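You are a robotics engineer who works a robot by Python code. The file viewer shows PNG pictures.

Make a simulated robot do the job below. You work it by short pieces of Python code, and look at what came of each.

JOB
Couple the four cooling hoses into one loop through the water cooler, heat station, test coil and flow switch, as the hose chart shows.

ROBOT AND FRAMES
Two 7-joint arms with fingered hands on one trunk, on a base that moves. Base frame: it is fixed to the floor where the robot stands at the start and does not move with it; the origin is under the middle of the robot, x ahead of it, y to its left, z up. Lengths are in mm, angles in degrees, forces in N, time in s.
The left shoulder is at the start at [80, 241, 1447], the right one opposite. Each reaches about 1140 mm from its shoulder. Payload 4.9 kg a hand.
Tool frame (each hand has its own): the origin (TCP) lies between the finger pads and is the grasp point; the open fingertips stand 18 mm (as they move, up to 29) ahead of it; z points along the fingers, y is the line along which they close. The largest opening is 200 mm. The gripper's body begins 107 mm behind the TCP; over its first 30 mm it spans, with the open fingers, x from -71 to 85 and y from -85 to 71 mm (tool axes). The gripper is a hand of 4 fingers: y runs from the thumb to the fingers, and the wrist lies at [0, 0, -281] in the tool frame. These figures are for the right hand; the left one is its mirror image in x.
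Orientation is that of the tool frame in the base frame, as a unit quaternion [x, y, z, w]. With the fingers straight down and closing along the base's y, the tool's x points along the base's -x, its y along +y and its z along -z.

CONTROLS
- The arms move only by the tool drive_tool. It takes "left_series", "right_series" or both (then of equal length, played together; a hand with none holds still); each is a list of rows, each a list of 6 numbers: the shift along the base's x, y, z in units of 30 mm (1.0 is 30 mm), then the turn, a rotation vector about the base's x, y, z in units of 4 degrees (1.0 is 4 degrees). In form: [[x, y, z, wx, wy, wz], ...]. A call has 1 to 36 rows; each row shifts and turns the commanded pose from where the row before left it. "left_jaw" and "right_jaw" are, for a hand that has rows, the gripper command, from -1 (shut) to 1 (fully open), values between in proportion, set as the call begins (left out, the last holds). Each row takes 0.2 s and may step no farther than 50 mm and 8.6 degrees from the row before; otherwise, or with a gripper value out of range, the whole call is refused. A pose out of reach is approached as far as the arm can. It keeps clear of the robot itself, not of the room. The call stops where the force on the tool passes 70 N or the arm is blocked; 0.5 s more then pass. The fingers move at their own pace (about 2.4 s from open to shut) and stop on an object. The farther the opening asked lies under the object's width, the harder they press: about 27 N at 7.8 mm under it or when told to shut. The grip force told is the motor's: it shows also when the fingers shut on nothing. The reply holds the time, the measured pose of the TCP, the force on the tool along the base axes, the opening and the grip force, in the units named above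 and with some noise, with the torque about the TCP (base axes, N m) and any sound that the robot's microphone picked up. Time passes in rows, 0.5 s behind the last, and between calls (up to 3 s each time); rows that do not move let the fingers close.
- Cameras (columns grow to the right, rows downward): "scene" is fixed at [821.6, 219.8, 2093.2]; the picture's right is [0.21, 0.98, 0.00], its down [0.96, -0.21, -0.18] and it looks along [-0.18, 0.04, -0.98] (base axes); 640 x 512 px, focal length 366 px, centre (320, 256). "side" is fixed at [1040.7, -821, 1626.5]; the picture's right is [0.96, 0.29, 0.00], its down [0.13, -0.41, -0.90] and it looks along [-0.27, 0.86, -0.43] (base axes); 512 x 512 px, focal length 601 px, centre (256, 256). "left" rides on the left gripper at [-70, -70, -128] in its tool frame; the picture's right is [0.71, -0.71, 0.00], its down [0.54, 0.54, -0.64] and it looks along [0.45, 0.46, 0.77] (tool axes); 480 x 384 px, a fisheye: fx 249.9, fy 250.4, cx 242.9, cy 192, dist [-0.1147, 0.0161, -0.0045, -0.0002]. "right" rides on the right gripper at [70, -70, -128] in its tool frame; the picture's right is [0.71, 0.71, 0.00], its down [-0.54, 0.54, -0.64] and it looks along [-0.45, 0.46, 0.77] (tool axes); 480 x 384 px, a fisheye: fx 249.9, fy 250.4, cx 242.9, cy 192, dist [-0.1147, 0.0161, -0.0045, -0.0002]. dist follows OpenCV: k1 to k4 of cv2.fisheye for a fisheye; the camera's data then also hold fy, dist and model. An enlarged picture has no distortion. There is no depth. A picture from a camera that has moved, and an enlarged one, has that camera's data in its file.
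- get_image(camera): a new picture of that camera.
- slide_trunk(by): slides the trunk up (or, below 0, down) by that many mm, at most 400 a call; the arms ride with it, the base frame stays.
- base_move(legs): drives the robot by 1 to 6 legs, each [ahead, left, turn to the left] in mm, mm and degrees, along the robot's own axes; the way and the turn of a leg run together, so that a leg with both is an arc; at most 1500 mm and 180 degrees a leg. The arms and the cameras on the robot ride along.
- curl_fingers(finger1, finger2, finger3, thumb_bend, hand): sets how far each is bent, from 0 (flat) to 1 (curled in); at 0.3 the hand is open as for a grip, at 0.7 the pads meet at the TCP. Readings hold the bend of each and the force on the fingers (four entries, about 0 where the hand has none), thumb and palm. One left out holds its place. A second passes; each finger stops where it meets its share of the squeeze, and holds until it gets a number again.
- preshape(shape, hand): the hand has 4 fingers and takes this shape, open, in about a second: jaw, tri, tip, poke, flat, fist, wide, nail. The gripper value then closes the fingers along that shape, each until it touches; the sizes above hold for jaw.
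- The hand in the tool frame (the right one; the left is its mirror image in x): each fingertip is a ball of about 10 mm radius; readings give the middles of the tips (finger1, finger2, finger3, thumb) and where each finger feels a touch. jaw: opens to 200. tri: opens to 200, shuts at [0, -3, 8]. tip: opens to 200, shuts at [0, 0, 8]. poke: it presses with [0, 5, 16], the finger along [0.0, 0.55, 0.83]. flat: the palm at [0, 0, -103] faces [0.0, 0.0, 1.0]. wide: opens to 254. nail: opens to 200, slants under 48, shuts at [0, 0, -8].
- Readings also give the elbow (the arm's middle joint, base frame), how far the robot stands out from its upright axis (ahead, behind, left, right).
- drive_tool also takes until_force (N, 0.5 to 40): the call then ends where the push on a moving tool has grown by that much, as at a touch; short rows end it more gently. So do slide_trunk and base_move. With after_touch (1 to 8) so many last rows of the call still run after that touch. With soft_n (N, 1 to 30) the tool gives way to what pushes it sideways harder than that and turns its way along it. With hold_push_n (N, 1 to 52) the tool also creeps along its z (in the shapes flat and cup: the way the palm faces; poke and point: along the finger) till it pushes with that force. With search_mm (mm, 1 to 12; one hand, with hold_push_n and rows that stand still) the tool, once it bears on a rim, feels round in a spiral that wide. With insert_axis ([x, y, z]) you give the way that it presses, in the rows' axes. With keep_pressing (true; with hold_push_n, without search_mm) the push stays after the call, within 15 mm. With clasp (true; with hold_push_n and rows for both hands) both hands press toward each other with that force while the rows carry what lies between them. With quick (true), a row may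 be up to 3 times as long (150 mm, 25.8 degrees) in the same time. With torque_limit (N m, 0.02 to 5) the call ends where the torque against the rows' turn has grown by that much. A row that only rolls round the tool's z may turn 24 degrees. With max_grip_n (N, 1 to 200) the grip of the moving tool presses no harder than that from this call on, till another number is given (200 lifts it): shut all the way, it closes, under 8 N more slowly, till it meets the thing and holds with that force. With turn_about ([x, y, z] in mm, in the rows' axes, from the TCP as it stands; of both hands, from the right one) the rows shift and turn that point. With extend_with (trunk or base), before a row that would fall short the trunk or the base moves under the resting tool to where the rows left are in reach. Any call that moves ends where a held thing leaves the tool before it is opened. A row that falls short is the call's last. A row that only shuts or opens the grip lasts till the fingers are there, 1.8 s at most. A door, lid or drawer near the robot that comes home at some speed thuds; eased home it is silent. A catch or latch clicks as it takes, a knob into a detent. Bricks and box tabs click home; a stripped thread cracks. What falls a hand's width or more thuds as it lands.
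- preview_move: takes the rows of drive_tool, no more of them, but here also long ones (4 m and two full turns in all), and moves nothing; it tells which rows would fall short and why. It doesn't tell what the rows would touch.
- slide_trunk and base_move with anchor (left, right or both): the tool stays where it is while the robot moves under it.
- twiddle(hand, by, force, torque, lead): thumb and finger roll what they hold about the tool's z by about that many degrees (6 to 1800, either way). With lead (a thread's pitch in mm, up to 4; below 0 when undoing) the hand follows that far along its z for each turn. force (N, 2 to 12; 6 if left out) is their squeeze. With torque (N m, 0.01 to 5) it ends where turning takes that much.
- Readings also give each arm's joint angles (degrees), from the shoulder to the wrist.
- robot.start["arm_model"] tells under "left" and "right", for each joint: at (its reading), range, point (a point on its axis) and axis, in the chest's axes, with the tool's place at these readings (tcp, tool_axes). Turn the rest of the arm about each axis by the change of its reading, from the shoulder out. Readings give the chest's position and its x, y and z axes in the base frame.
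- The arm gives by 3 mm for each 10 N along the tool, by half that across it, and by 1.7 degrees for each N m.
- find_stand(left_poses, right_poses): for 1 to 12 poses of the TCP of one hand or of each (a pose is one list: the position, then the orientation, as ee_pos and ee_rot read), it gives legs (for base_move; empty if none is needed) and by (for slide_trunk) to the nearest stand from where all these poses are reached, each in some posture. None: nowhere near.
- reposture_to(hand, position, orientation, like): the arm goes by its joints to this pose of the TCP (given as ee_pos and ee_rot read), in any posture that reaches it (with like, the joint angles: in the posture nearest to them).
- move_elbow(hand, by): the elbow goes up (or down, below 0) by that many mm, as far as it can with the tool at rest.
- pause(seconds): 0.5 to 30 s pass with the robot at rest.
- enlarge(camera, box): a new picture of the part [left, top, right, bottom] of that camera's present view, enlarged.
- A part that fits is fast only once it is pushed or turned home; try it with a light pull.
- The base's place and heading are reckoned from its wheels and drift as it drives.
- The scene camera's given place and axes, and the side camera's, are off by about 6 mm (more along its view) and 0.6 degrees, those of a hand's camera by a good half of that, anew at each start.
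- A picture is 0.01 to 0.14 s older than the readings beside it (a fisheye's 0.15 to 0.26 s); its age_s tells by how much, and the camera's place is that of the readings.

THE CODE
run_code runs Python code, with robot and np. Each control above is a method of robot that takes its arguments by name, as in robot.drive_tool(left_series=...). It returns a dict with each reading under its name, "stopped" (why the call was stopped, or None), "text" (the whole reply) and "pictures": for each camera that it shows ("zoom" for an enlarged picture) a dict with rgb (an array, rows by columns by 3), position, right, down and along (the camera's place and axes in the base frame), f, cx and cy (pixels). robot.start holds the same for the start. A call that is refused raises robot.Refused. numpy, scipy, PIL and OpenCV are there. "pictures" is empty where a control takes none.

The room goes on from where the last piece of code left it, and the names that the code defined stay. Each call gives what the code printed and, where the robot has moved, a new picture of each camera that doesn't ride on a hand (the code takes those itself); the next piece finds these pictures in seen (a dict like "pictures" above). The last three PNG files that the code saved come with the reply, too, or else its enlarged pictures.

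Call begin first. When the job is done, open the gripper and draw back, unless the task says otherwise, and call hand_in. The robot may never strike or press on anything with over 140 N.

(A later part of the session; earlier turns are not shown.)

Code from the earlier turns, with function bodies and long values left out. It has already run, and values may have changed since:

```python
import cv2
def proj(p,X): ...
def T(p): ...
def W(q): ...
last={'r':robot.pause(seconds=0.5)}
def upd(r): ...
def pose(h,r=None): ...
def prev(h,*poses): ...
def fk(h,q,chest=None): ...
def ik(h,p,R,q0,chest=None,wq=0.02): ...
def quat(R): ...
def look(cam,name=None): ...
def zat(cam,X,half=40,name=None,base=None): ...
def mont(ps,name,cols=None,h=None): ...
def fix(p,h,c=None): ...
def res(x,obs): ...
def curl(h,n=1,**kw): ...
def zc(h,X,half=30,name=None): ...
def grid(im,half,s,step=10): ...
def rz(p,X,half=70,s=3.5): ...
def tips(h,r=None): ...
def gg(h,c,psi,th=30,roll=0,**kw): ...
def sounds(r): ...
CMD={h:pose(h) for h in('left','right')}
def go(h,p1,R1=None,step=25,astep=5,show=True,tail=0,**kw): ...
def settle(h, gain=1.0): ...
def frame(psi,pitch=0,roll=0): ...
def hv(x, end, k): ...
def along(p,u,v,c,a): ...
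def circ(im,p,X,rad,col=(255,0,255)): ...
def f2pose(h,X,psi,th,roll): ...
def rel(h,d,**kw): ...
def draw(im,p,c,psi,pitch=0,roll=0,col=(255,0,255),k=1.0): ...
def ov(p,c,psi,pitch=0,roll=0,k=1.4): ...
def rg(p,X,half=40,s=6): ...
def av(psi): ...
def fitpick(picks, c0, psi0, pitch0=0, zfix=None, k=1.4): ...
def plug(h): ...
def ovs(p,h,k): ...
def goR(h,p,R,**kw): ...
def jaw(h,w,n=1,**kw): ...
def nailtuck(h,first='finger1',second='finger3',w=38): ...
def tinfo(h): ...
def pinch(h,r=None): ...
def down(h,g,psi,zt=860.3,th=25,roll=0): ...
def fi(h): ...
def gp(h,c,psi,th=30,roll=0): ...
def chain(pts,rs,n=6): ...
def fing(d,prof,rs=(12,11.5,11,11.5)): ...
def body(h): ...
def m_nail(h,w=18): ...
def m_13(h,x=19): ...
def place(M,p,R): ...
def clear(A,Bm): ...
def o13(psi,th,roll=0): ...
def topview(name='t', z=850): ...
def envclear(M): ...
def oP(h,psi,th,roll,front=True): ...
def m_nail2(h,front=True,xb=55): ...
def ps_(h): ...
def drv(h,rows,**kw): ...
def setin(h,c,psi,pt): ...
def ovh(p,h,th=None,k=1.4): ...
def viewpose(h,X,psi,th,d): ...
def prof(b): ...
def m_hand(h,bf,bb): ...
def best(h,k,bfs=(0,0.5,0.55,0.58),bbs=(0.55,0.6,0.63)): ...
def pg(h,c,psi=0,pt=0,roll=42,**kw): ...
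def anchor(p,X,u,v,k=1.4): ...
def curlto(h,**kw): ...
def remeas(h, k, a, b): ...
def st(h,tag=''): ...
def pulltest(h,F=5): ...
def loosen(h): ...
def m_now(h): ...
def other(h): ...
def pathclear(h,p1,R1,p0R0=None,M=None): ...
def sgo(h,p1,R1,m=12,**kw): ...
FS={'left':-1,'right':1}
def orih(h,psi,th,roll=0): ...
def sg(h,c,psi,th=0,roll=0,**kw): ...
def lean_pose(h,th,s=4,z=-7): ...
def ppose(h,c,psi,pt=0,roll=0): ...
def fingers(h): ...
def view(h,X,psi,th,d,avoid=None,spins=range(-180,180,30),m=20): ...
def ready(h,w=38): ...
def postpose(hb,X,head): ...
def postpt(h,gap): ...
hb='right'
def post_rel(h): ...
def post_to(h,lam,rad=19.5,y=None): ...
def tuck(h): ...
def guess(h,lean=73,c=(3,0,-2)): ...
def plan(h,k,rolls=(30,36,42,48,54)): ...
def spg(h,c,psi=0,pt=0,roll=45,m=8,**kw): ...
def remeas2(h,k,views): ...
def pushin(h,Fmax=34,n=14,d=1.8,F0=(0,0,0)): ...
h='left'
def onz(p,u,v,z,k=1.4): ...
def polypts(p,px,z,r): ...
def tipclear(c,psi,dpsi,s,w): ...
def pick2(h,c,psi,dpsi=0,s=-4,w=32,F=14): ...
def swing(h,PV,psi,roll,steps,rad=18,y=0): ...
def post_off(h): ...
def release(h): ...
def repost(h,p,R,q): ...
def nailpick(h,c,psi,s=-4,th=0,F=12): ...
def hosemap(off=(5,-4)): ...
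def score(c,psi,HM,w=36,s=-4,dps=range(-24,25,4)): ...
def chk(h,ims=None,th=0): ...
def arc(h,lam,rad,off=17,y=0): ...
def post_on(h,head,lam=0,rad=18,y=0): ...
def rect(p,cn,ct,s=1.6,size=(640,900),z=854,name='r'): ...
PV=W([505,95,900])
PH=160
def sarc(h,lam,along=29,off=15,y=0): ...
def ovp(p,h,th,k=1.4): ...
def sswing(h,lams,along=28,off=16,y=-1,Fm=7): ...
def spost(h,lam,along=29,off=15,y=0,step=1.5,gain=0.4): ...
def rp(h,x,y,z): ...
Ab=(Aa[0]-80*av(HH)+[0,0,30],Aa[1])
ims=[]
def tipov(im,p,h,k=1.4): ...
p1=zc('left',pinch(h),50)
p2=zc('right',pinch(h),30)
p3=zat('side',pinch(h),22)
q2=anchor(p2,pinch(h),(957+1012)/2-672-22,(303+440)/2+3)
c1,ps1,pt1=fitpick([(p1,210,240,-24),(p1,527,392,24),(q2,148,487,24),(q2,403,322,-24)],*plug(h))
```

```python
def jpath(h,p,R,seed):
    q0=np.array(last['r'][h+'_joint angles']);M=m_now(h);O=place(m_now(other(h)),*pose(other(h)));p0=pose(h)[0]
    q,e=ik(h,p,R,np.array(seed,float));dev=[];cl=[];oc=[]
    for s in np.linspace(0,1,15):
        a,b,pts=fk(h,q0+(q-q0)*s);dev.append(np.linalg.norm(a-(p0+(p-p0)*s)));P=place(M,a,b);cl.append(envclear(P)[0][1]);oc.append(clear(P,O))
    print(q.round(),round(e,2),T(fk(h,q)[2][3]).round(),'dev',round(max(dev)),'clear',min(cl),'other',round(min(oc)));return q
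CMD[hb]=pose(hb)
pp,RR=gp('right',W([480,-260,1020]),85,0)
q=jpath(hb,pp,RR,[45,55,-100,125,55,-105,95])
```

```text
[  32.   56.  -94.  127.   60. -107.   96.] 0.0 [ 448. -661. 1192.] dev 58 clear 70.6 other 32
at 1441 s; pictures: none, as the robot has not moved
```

```python
repost(hb,pp,RR,q)
sg('right',W([540,-200,985]),98,0)
PV=W([515,70,952]);PH=170
prev(h,gp(h,PV,PH,0,75));print(pathclear(h,*gp(h,W([510,85,935]),165,0,25)),envclear(place(m_now(h),*gp(h,PV,PH,0,75))))
ims=[];chk(h,ims,20)
sg(h,W([510,85,935]),165,0,25,step=12,astep=6,m=5)
sg(h,PV,PH,0,75,step=12,astep=7,m=5);chk(h,ims,20)
ims.append(cv2.resize(look('left')['rgb'],(600,480)));mont(ims,'a')
```

```text
[30.4, 68.9, -100.7, 127.9, 66.9, -94.7, 102.8] [ 491.9  -675.96 1278.3 ] None 1446.2
right t 1447.5 pinch [ 539.52 -201.58  985.6 ] err [-0.34 -1.42  0.8 ] 0.3 F [-0.34  0.22  0.3 ] elb [ 515. -619. 1281.] q [  22.   70. -100.  114.   67.  -89.   85.]
every row is in reach
left fingertips at the last pose, as now bent (base frame): [[516.0, 382.0, 949.0], [393.0, 344.0, 937.0], [293.0, 282.0, 948.0], [395.0, 337.0, 966.0]]
(('table', 45.0), np.float64(55.6)) [('table', 36.3), ('b3', 170.5), ('wall', 172.3)]
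left tips [-0.9, 15.6, -8.7] [0.4, -15.3, -9.0] F [0.0, 22.3, 0.0, 0.1, 22.4, 0.0] w 13.1 touch [None, [1.3, 8.7, -5.6], None, [0.4, -8.1, -5.8]] ext [-0.89  0.1  -0.6 ]
left t 1449.0 pinch [510.06  86.89 934.76] err [-0.32  1.48 -0.95] 0.1 F [ 0.33  0.5  -0.2 ] elb [ 147.  338. 1162.] q [  94.   52. -102.  116.   75.  -92.  101.]
left t 1451.0 pinch [515.87  71.36 950.21] err [ 0.47  0.55 -1.83] 0.3 F [-0.59  0.38 -1.4 ] elb [ 154.  278. 1104.] q [  94.   41.  -94.   84.  114. -101.   79.]
left tips [-0.9, 15.6, -8.7] [0.4, -15.3, -9.0] F [0.1, 22.0, 0.0, 0.0, 22.4, 0.1] w 13.0 touch [None, [-0.3, 7.5, -6.5], None, [-0.8, -8.0, -7.3]] ext [-0.59  0.38 -1.4 ]
at 1451 s; pictures: scene, side, a.png
```

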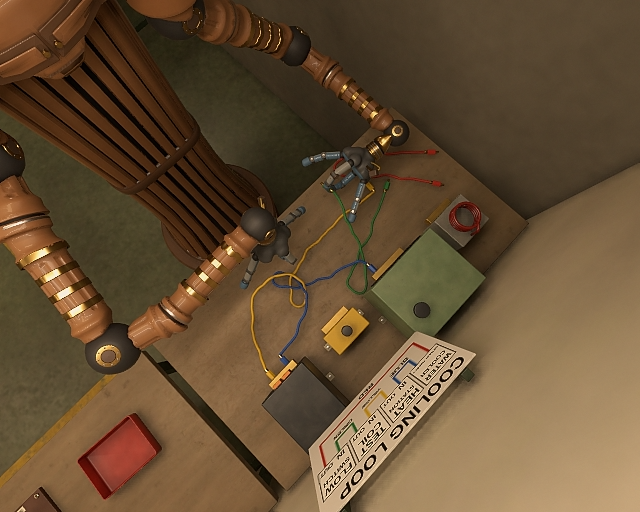

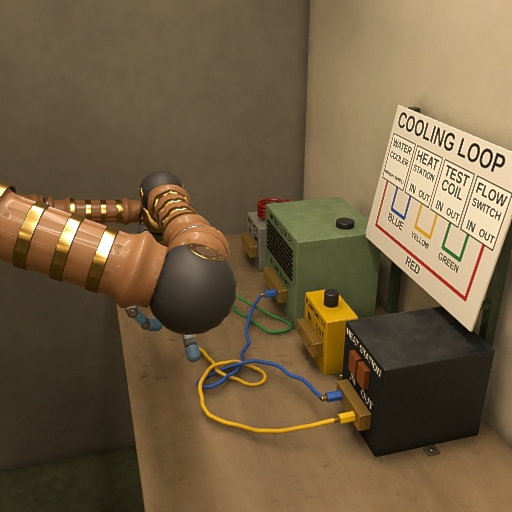

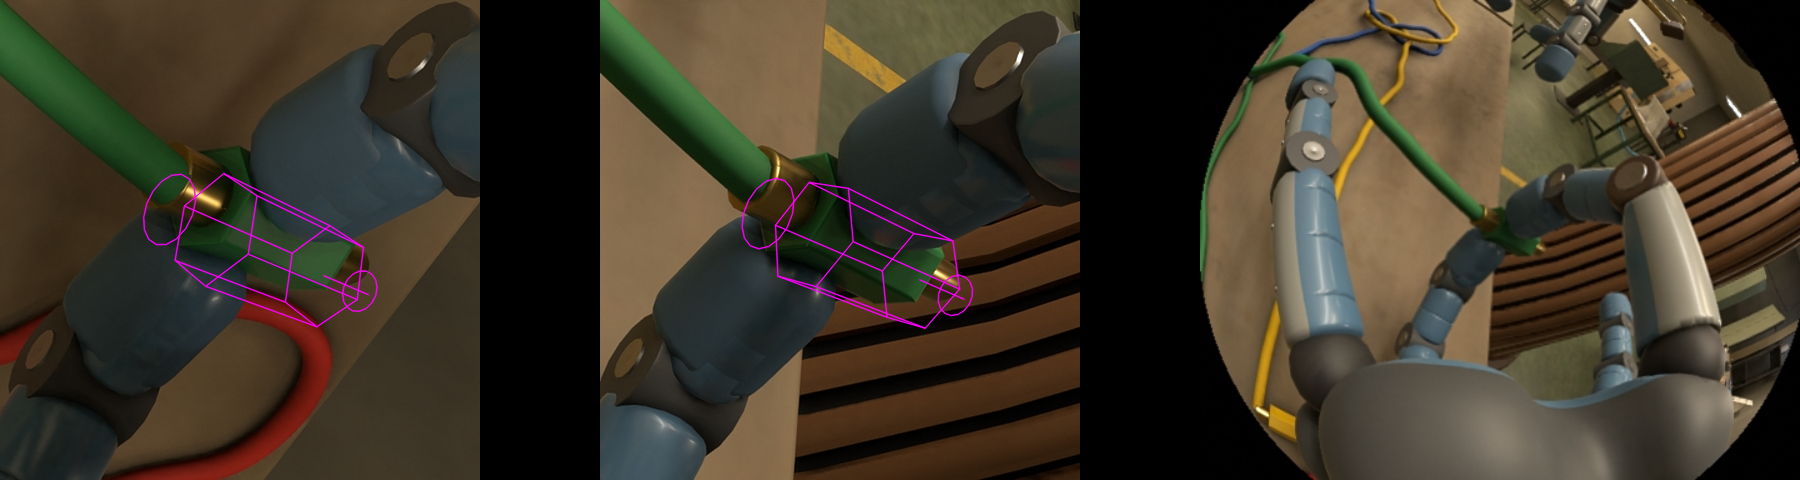

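```python
HH=PH-72
A_=postpose(hb,arc(h,20,17,60),HH);print(pathclear(hb,*A_));sgo(hb,*A_,m=8)
go(hb,*postpose(hb,arc(h,20,17,33),HH),step=8,tail=1,show=False);settle(hb,0.7)
r=go(hb,*postpose(hb,arc(h,20,17,17),HH),step=1.5,until_force=2,show=False);upd(robot.pause(seconds=0.5))
p,R=pose(h);print('post',post_rel(h),'F on plug',(-R.T@np.array(last['r'][hb+'_mean force'])).round(1));ps_(h)
def pv(h,lam): return [ovp(zc(h,pinch(h),50),h,lam,k=1),cv2.resize(zat('scene',pinch(h),16)['rgb'],(480,480))]
mont(pv(h,20),'a')
```

```text
(('table', 70.9), np.float64(45.3))
right t 1455.8 pinch [ 563.75 -129.92  932.4 ] err [ 0.07 -1.14  0.2 ] 0.3 F [-0.72 -0.01 -0.9 ] elb [ 526. -539. 1256.] q [ 11.  66. -99. 100.  64. -86.  82.]
settle [1.33 0.31 1.09] -> [-0.44  2.17 -2.01] 0.32
post [-24.42   4.35  13.21] F on plug [ 0.8 -0.4 -1.4]
left tips [-0.3, 14.6, -9.5] [0.4, -15.3, -9.0] F [0.0, 22.9, 0.0, 0.0, 23.7, 0.0] w 13.1 touch [None, [0.9, 7.6, -7.0], None, [-0.4, -7.7, -8.4]] ext [-0.64  2.23  0.28]
at 1462 s; pictures: scene, side, a.png
```

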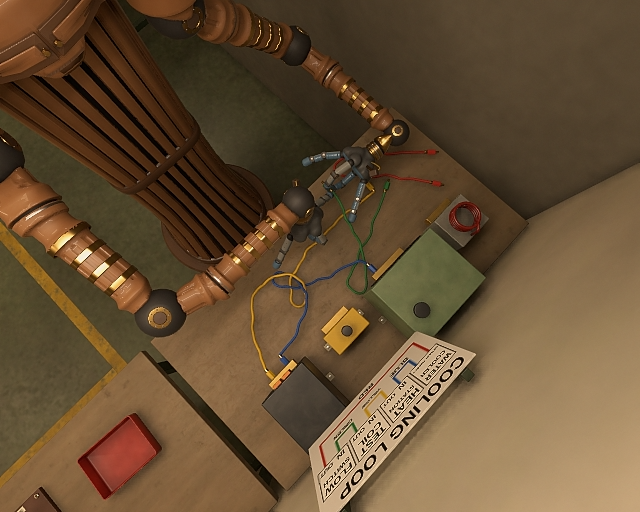

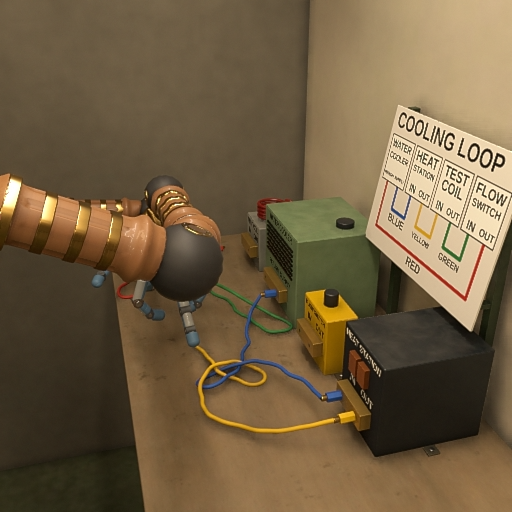

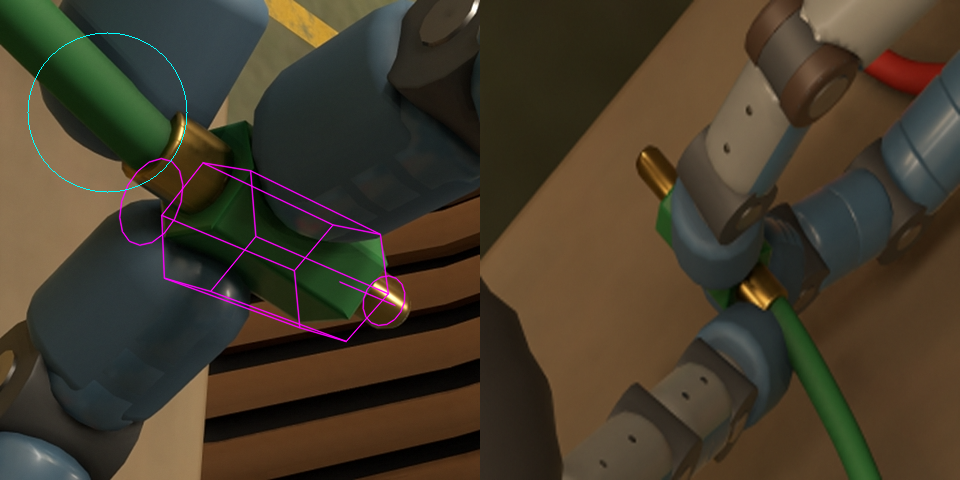

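```python
def pmove(h,lam,along=0,perp=0,y=0,**kw):
    # along>0: away from the pinch along the ferrule; perp>0: away from the ferrule
    hb=other(h);p,R=pose(h);l=np.radians(lam)
    d=R@np.array([-FS[h]*(along*np.cos(l)+perp*np.sin(l)),y,-along*np.sin(l)+perp*np.cos(l)])
    r=go(hb,CMD[hb][0]+d,CMD[hb][1],show=False,**{'step':2,'tail':2,**kw})
    print('post',post_rel(h).round(1),'F on plug',(-R.T@np.array(r.get(hb+'_mean force',r[hb+'_ft_force']))).round(1));ps_(h);return r
pmove(h,17,-1,5);pmove(h,17,-8,0);pmove(h,17,0,-4)
mont(pv(h,20),'a')
```

```text
post [-24.6   0.3  18.8] F on plug [0.4 0.5 0.1]
left tips [0.1, 14.8, -8.3] [0.4, -15.3, -9.0] F [0.0, 23.0, 0.0, 0.0, 22.9, 0.0] w 13.1 touch [None, [-0.3, 7.8, -5.8], None, [0.3, -8.0, -6.6]] ext [-0.51 -0.09 -0.28]
post [-15.7   2.   23.2] F on plug [-0.1 -0.2 -0.3]
left tips [0.1, 14.8, -8.3] [0.4, -15.3, -9.0] F [0.0, 23.2, 0.0, 0.0, 23.1, 0.1] w 13.1 touch [None, [-0.2, 7.8, -7.1], None, [0.7, -7.5, -7.3]] ext [-0.39 -0.19 -0.03]
post [-18.1   4.5  19.4] F on plug [ 0.1 -0.2 -0.3]
left tips [0.1, 14.8, -8.3] [0.4, -15.3, -9.0] F [0.0, 23.2, 0.0, 0.0, 23.8, 0.0] w 13.1 touch [None, [-0.4, 7.5, -6.7], None, [0.2, -8.4, -7.0]] ext [-0.74  1.06  0.02]
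at 1466 s; pictures: scene, side, a.png
```

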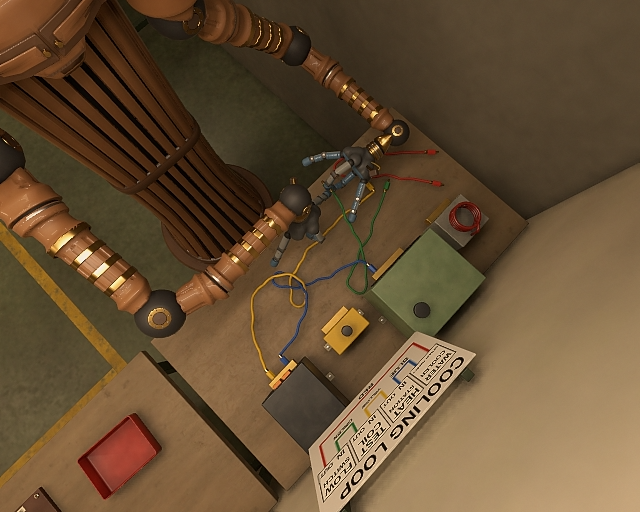

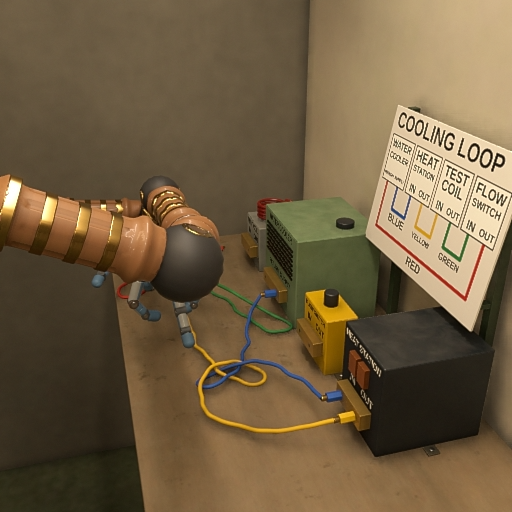

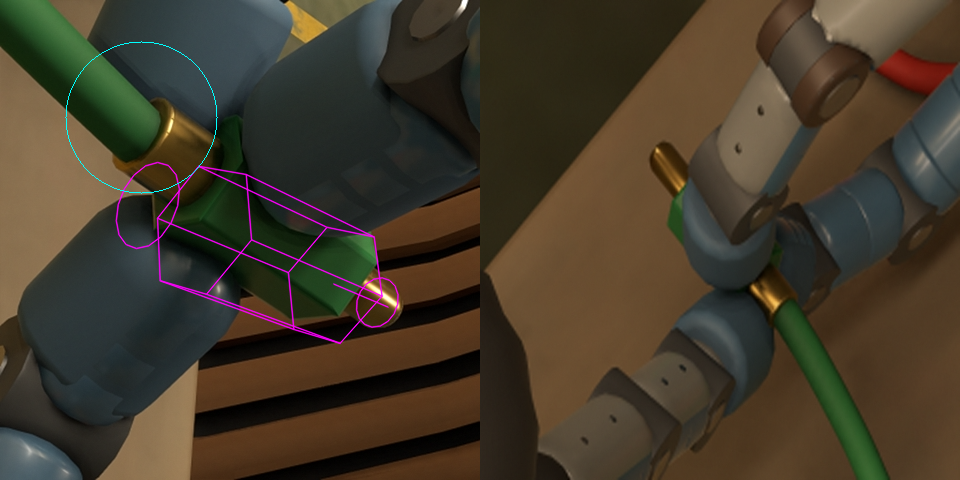

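```python
drv(h,[[0]*6]*2,left_jaw=-1,max_grip_n=15)
ims=[]
pmove(h,17,1,-4);ims+=pv(h,20)
pmove(h,22,2,-5);ims+=pv(h,25)
mont(ims,'a',cols=2)
```

```text
post [-15.8   3.8  17.6] F on plug [ 2.8 -1.4 -6.9]
left tips [0.1, 14.8, -8.3] [0.4, -15.3, -9.0] F [0.0, 15.8, 0.1, 0.0, 17.1, 0.1] w 13.4 touch [None, [1.1, 8.3, -8.2], None, [0.0, -8.4, -7.6]] ext [-1.48  7.3   2.11]
post [-16.4   6.2  16.3] F on plug [ 3.4 -0.8 -9.2]
left tips [-0.2, 14.7, -9.7] [0.4, -15.3, -9.0] F [0.1, 16.4, 0.1, 0.0, 17.2, 0.0] w 13.6 touch [None, [2.0, 8.7, -7.7], None, [0.1, -8.3, -9.3]] ext [-1.16  8.99  1.8 ]
at 1474 s; pictures: scene, side, a.png
```

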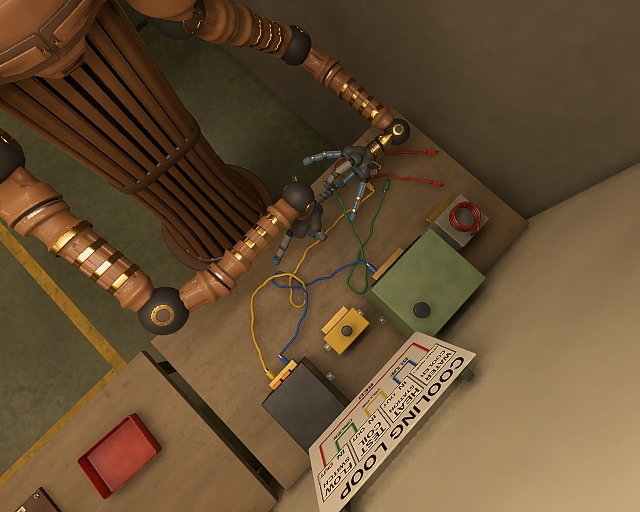

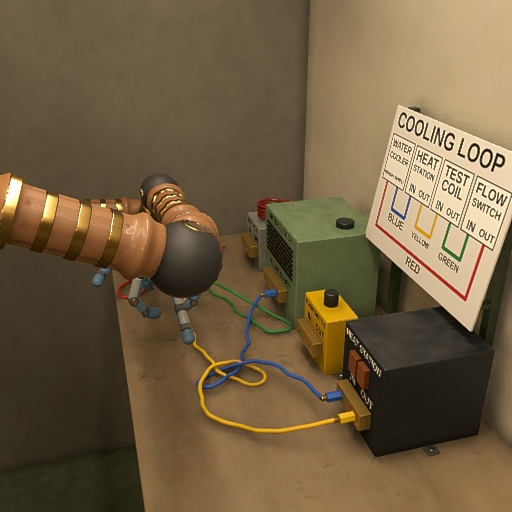

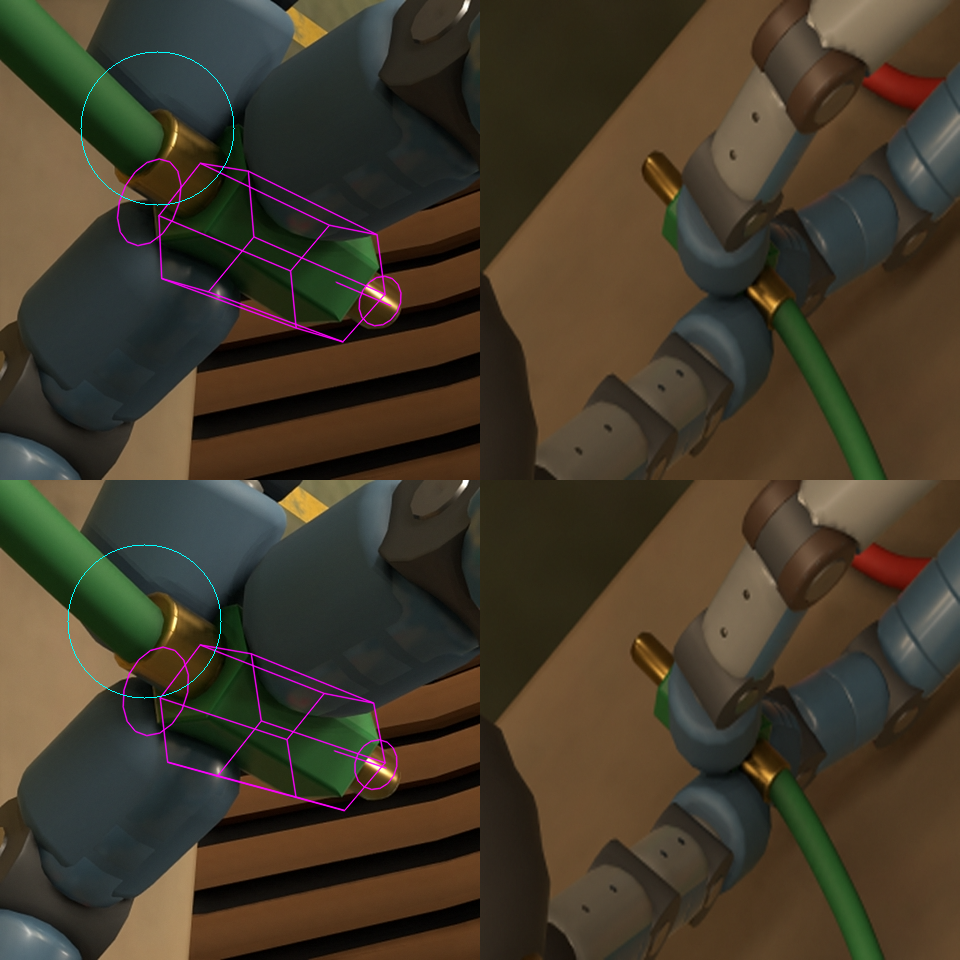

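```python
ims=[]
pmove(h,20,0,8);pmove(h,20,5,0);pmove(h,22,0,-7);ims+=pv(h,25)
if np.linalg.norm(last['r'][hb+'_mean force'])<8: pmove(h,28,2,-4)
ims+=pv(h,30)
mont(ims,'a',cols=2)
```

```text
post [-15.9   4.1  16. ] F on plug [ 1.2 -2.4 -3.9]
left tips [-1.3, 14.4, -9.4] [0.4, -15.3, -9.0] F [0.1, 13.7, 0.0, 0.0, 16.5, 0.1] w 13.7 touch [None, [1.9, 7.8, -8.4], None, [-0.3, -7.3, -9.6]] ext [-0.7   3.58  2.5 ]
post [-17.6  -0.1  16.6] F on plug [ 0.  -1.6 -5.1]
left tips [-1.3, 14.4, -9.4] [0.4, -15.3, -9.0] F [0.1, 14.4, 0.0, 0.0, 16.1, 0.0] w 13.8 touch [None, [0.9, 8.1, -8.2], None, [-1.6, -8.0, -9.0]] ext [0.86 5.07 2.41]
post [-20.6   1.6  11.3] F on plug [ 3.9 -0.6 -9.1]
left tips [-1.8, 15.2, -10.2] [0.4, -15.3, -9.0] F [0.0, 16.7, 0.0, 0.1, 17.1, 0.0] w 13.7 touch [None, [-0.2, 8.5, -8.5], None, [-0.3, -7.6, -9.1]] ext [-1.94  9.19  2.08]
at 1482 s; pictures: scene, side, a.png
```

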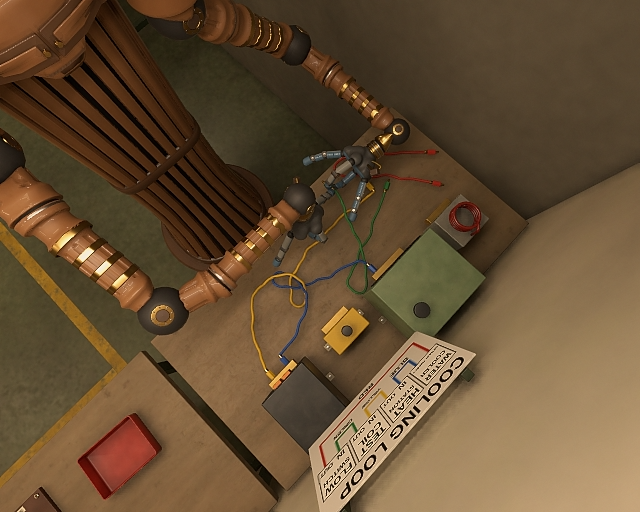

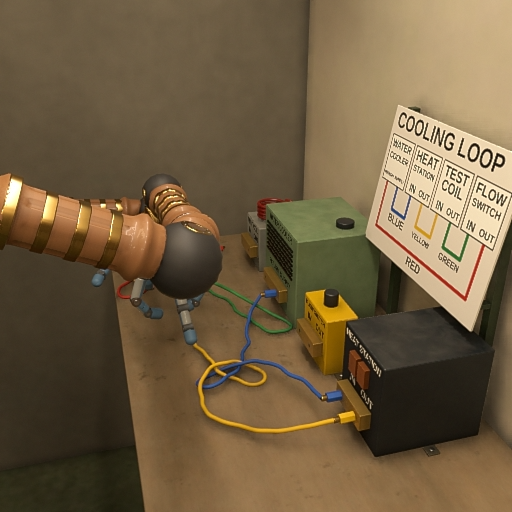

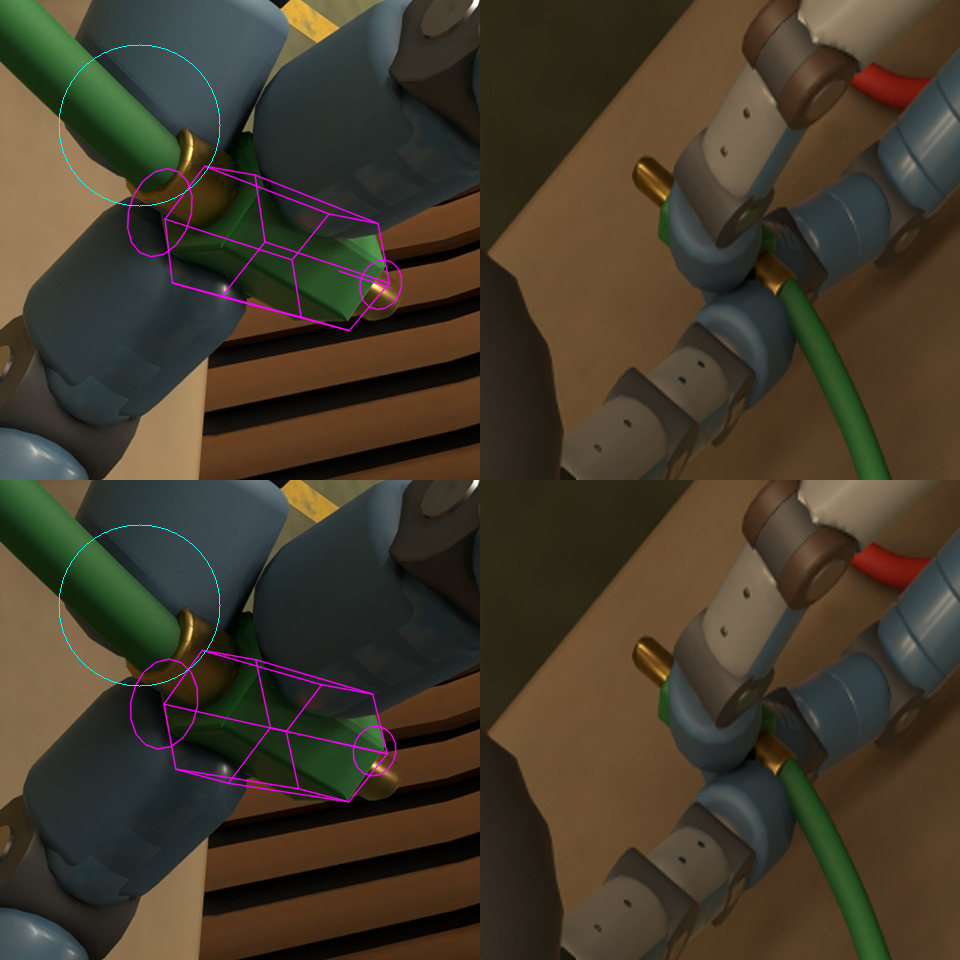

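```python
ims=[]
pmove(h,35,5,-2);ims+=pv(h,38)
if np.linalg.norm(last['r'][hb+'_mean force'])<11: pmove(h,44,4,-2.5)
ims+=pv(h,46)
mont(ims,'a',cols=2)
```

```text
post [-20.1   5.4  11.2] F on plug [  3.2  -1.  -11. ]
left tips [-1.8, 15.2, -10.2] [0.5, -15.9, -10.1] F [0.1, 18.7, 0.0, 0.0, 18.0, 0.1] w 14.1 touch [None, [-0.1, 8.5, -7.8], None, [-1.4, -8.6, -9.7]] ext [-0.77 10.71  2.59]
at 1483 s; pictures: scene, side, a.png
```

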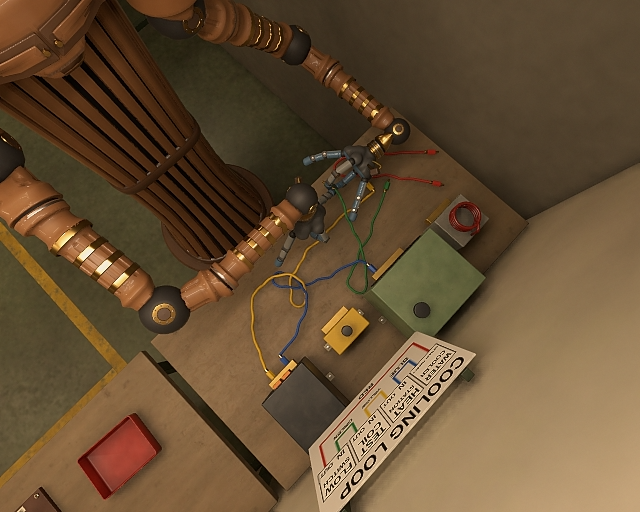

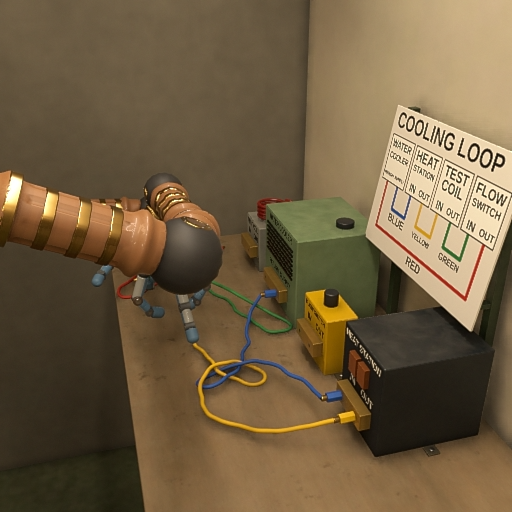

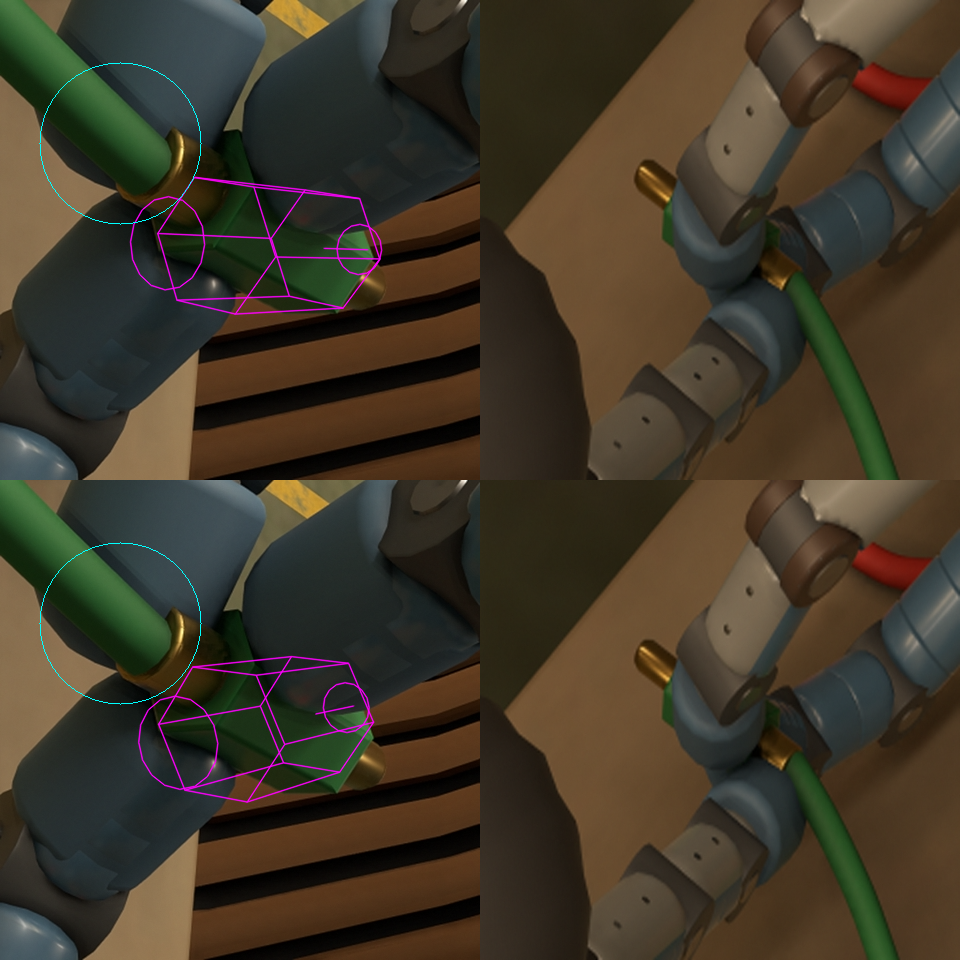

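```python
ims=[]
drv(h,[[0]*6]*4,left_jaw=-1,max_grip_n=11);ps_(h)
pmove(h,32,3,-1.5);ims+=pv(h,35)
if np.linalg.norm(last['r'][hb+'_mean force'])<12.5: pmove(h,38,3.5,-3)
ims+=pv(h,42)
mont(ims,'a',cols=2)
```

```text
left tips [-1.8, 15.2, -10.2] [0.5, -15.9, -10.1] F [0.1, 14.0, 0.0, 0.1, 14.1, 0.0] w 15.1 touch [None, [-0.3, 8.1, -8.8], None, [-0.8, -8.1, -9.9]] ext [-0.4  10.18  2.75]
post [-25.3   6.8   4.1] F on plug [ 2.8 -2.9 -7.5]
left tips [-2.2, 14.5, -9.6] [-0.8, -15.3, -9.1] F [0.1, 11.5, 0.0, 0.1, 14.0, 0.0] w 15.1 touch [None, [0.0, 8.0, -8.6], None, [-1.0, -9.7, -9.9]] ext [-1.19  7.32  4.12]
post [-25.4   6.9  -2.9] F on plug [ 3.7 -3.5 -8. ]
left tips [-2.2, 14.5, -9.6] [0.2, -16.4, -9.5] F [0.0, 12.3, 0.0, 0.0, 13.4, 0.0] w 15.0 touch [None, [-0.3, 7.7, -7.9], None, [-0.9, -8.9, -10.4]] ext [-2.76  7.49  4.13]
at 1488 s; pictures: scene, side, a.png
```

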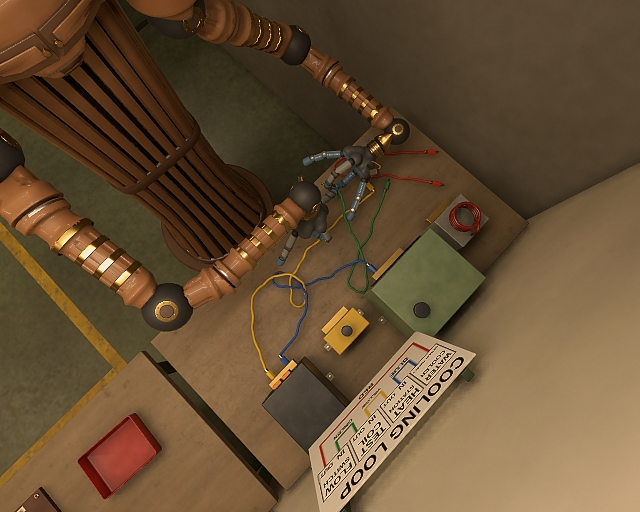

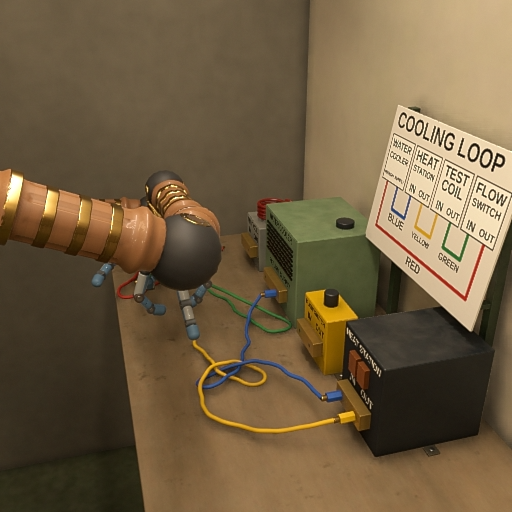

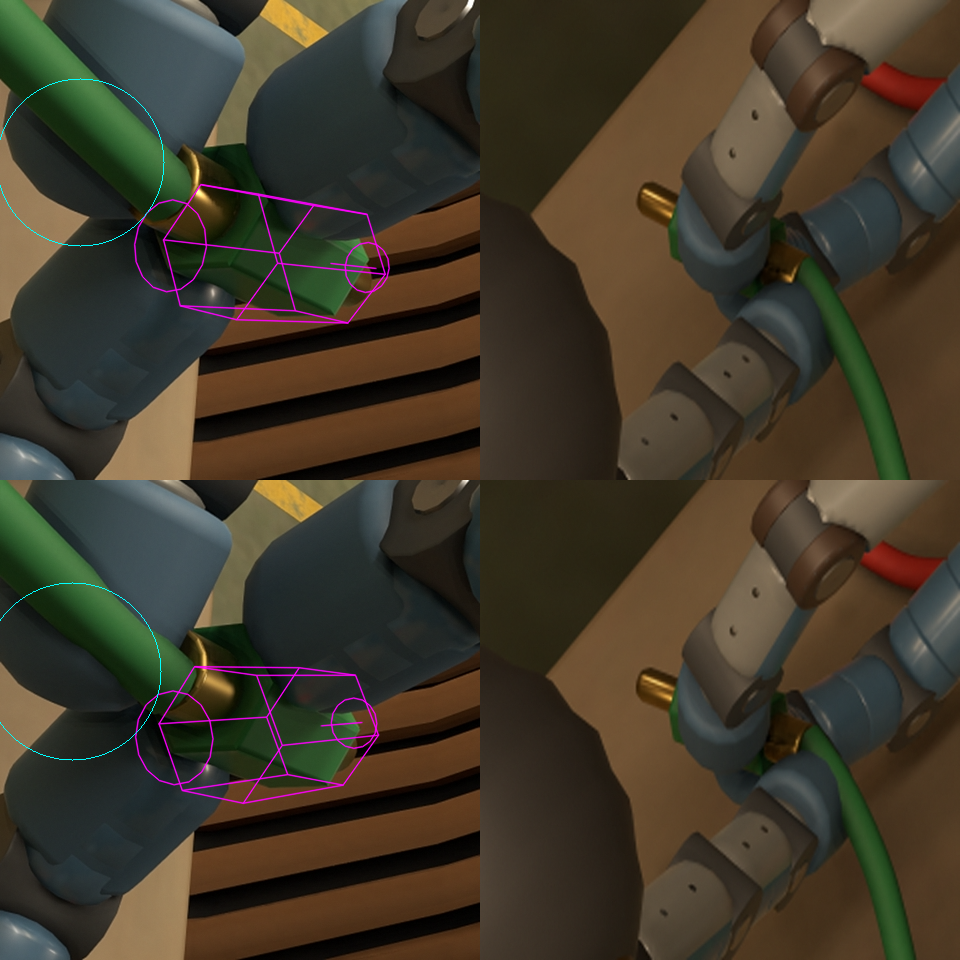

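```python
ims=[]
pmove(h,45,0,-3,-4);ims+=pv(h,48)
F=np.linalg.norm(last['r'][hb+'_mean force'])
if 2<F<12: pmove(h,52,1.5,-3.5,-1)
ims+=pv(h,55)
mont(ims,'a',cols=2)
```

```text
post [-25.    4.6  -2.3] F on plug [ 4.8 -5.  -8.8]
left tips [-2.1, 13.8, -9.4] [0.2, -16.4, -9.5] F [0.0, 11.4, 0.0, 0.0, 14.5, 0.1] w 15.1 touch [None, [-0.3, 6.9, -7.0], None, [-1.0, -9.6, -9.4]] ext [-3.47  7.8   5.99]
post [-24.5   4.2  -3.9] F on plug [ 5.6 -4.3 -8.9]
left tips [-2.1, 13.8, -9.4] [0.2, -16.4, -9.5] F [0.0, 11.5, 0.0, 0.0, 14.5, 0.0] w 15.1 touch [None, [0.0, 6.7, -7.0], None, [-0.2, -8.8, -9.7]] ext [-3.71  8.53  6.23]
at 1490 s; pictures: scene, side, a.png
```

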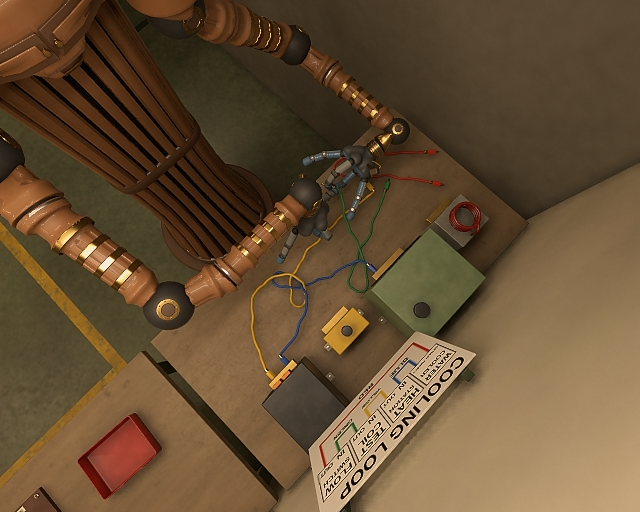

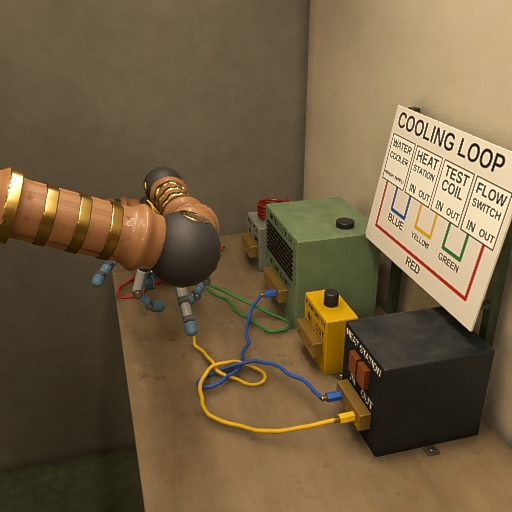

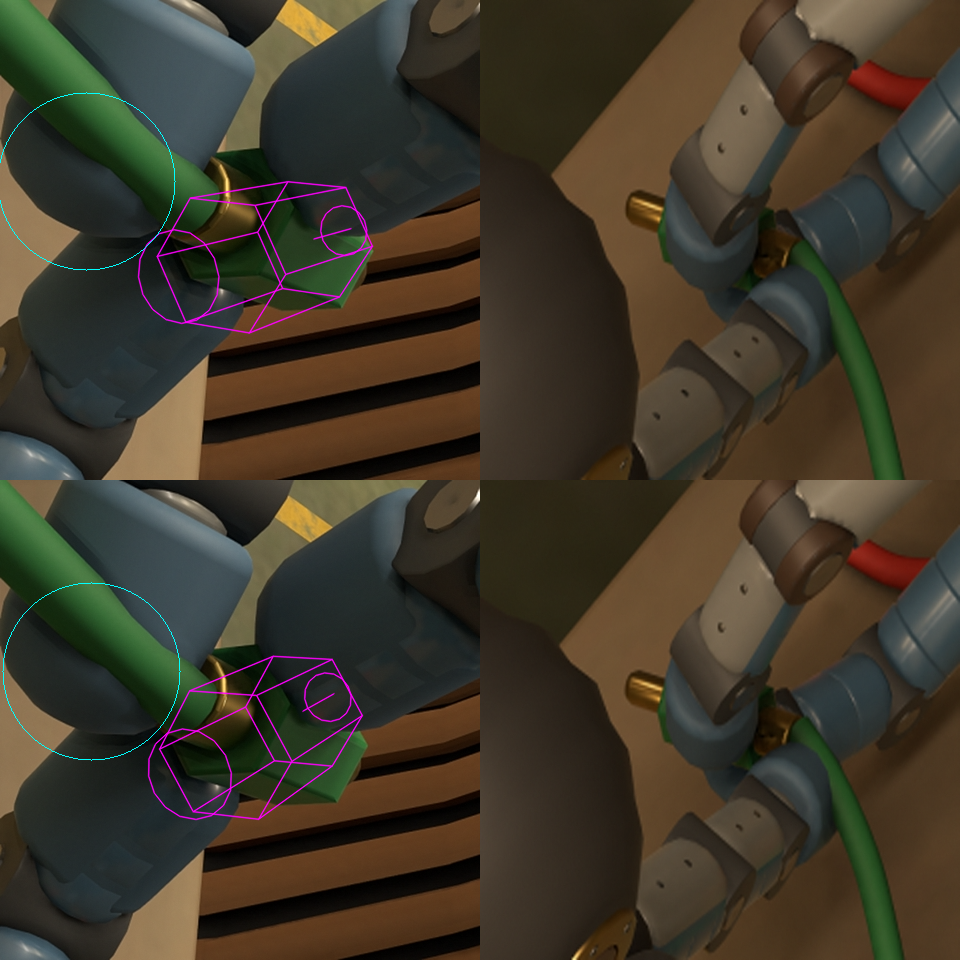

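```python
drv(h,[[0]*6]*4,left_jaw=-1,max_grip_n=200);ps_(h)
pmove(h,35,0,22,3,step=3)
go(hb,CMD[hb][0]-70*av(HH)+[0,0,25],CMD[hb][1],step=12,show=False);ps_(h)
p1=zc(h,pinch(h),50);p2=zat('scene',pinch(h),16)
mont([ovh(p1,h,40),ovh(p2,h,40,k=1.3)],'a')
```

```text
left tips [-2.1, 13.8, -9.4] [0.2, -15.1, -9.2] F [0.1, 26.0, 0.0, 0.0, 28.3, 0.0] w 14.0 touch [None, [0.5, 6.5, -6.4], None, [-1.7, -9.5, -9.7]] ext [-4.05  7.71  6.13]
post [-26.1  -1.8  -1.4] F on plug [-0.6 -4.  -1.7]
left tips [-3.1, 13.5, -10.9] [-0.5, -16.3, -7.6] F [0.0, 23.4, 0.0, 0.1, 25.5, 0.1] w 12.9 touch [None, [-1.5, 6.6, -8.6], None, [-1.9, -9.4, -8.8]] ext [0.52 0.93 3.75]
left tips [-3.1, 13.5, -10.9] [-0.3, -15.3, -7.7] F [0.0, 25.3, 0.0, 0.1, 24.2, 0.0] w 12.1 touch [None, [-2.5, 7.5, -8.8], None, [-1.0, -9.0, -9.5]] ext [-1.29  0.96  0.3 ]
at 1495 s; pictures: scene, side, a.png
```

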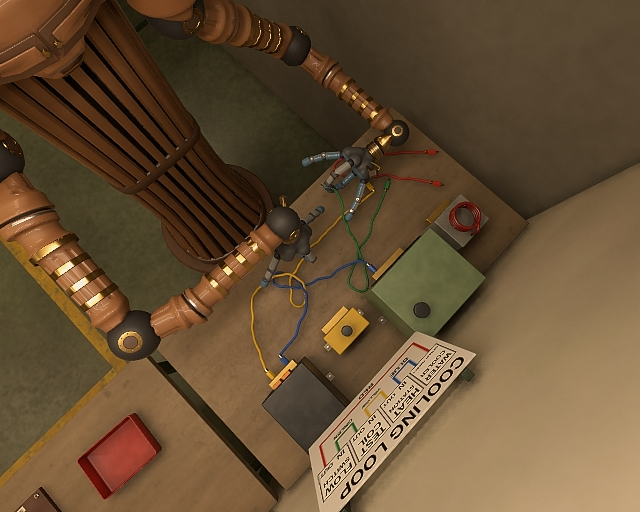

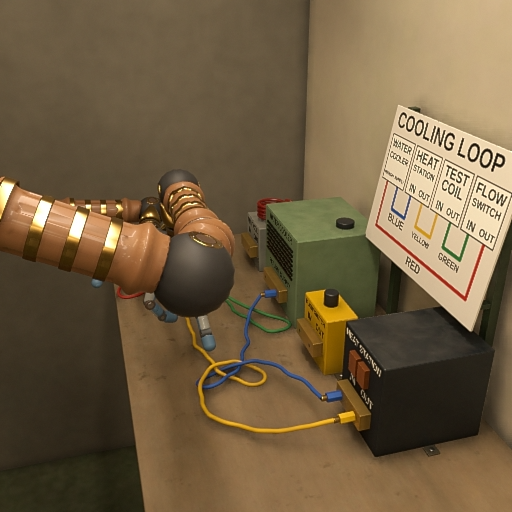

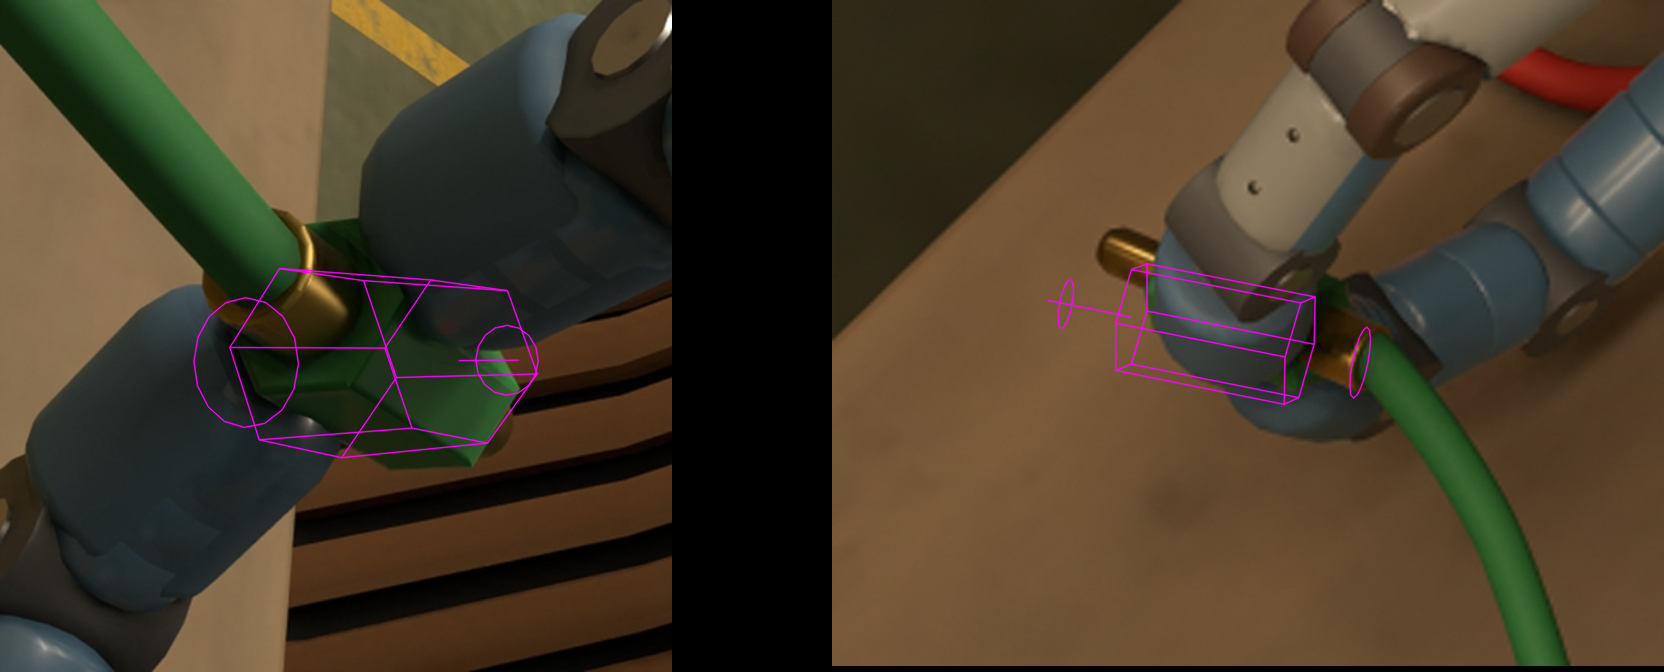

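```python
sg('right',W([560,-330,1050]),98,0)
ims=[]
def stage(c,psi,th,roll,lam=30,**kw):
    sg(h,W(c),psi,th,roll,**{'step':10,'astep':5,'m':5,**kw});chk(h,ims,lam)
stage([530,140,950],150,0,40)
stage([590,280,945],112,0,15)
mont(ims,'a');topview('t')
```

```text
right t 1497.5 pinch [ 558.32 -330.91 1051.  ] err [-1.53 -0.72  1.2 ] 0.3 F [-0.11  0.19  0.3 ] elb [ 476. -738. 1319.] q [ 39.  74. -98. 124.  72. -92.  76.]
left t 1499.7 pinch [531.25 140.19 948.06] err [ 0.24  0.4  -2.97] 0.2 F [-0.22  0.03 -0.6 ] elb [ 203.  350. 1191.] q [  85.   56.  -95.   95.   94. -100.   76.]
left tips [-1.7, 14.5, -10.3] [-0.3, -15.3, -7.7] F [0.0, 24.1, 0.0, 0.0, 24.0, 0.0] w 12.0 touch [None, [-1.3, 8.5, -9.2], None, [-1.3, -8.7, -8.7]] ext [-0.22  0.03 -0.6 ]
left t 1503.2 pinch [591.79 278.61 944.89] err [ 1.52 -0.36 -1.17] 0.4 F [-0.54 -0.84 -0.8 ] elb [ 248.  382. 1272.] q [ 79.  68. -98.  92.  76. -96.  38.]
left tips [-1.7, 14.5, -10.3] [-0.3, -15.3, -7.7] F [0.0, 23.8, 0.0, 0.0, 24.0, 0.0] w 12.0 touch [None, [-0.9, 8.2, -8.7], None, [-0.7, -9.3, -9.5]] ext [-0.54 -0.84 -0.8 ]
at 1503 s; pictures: scene, side, a.png, t.png
```

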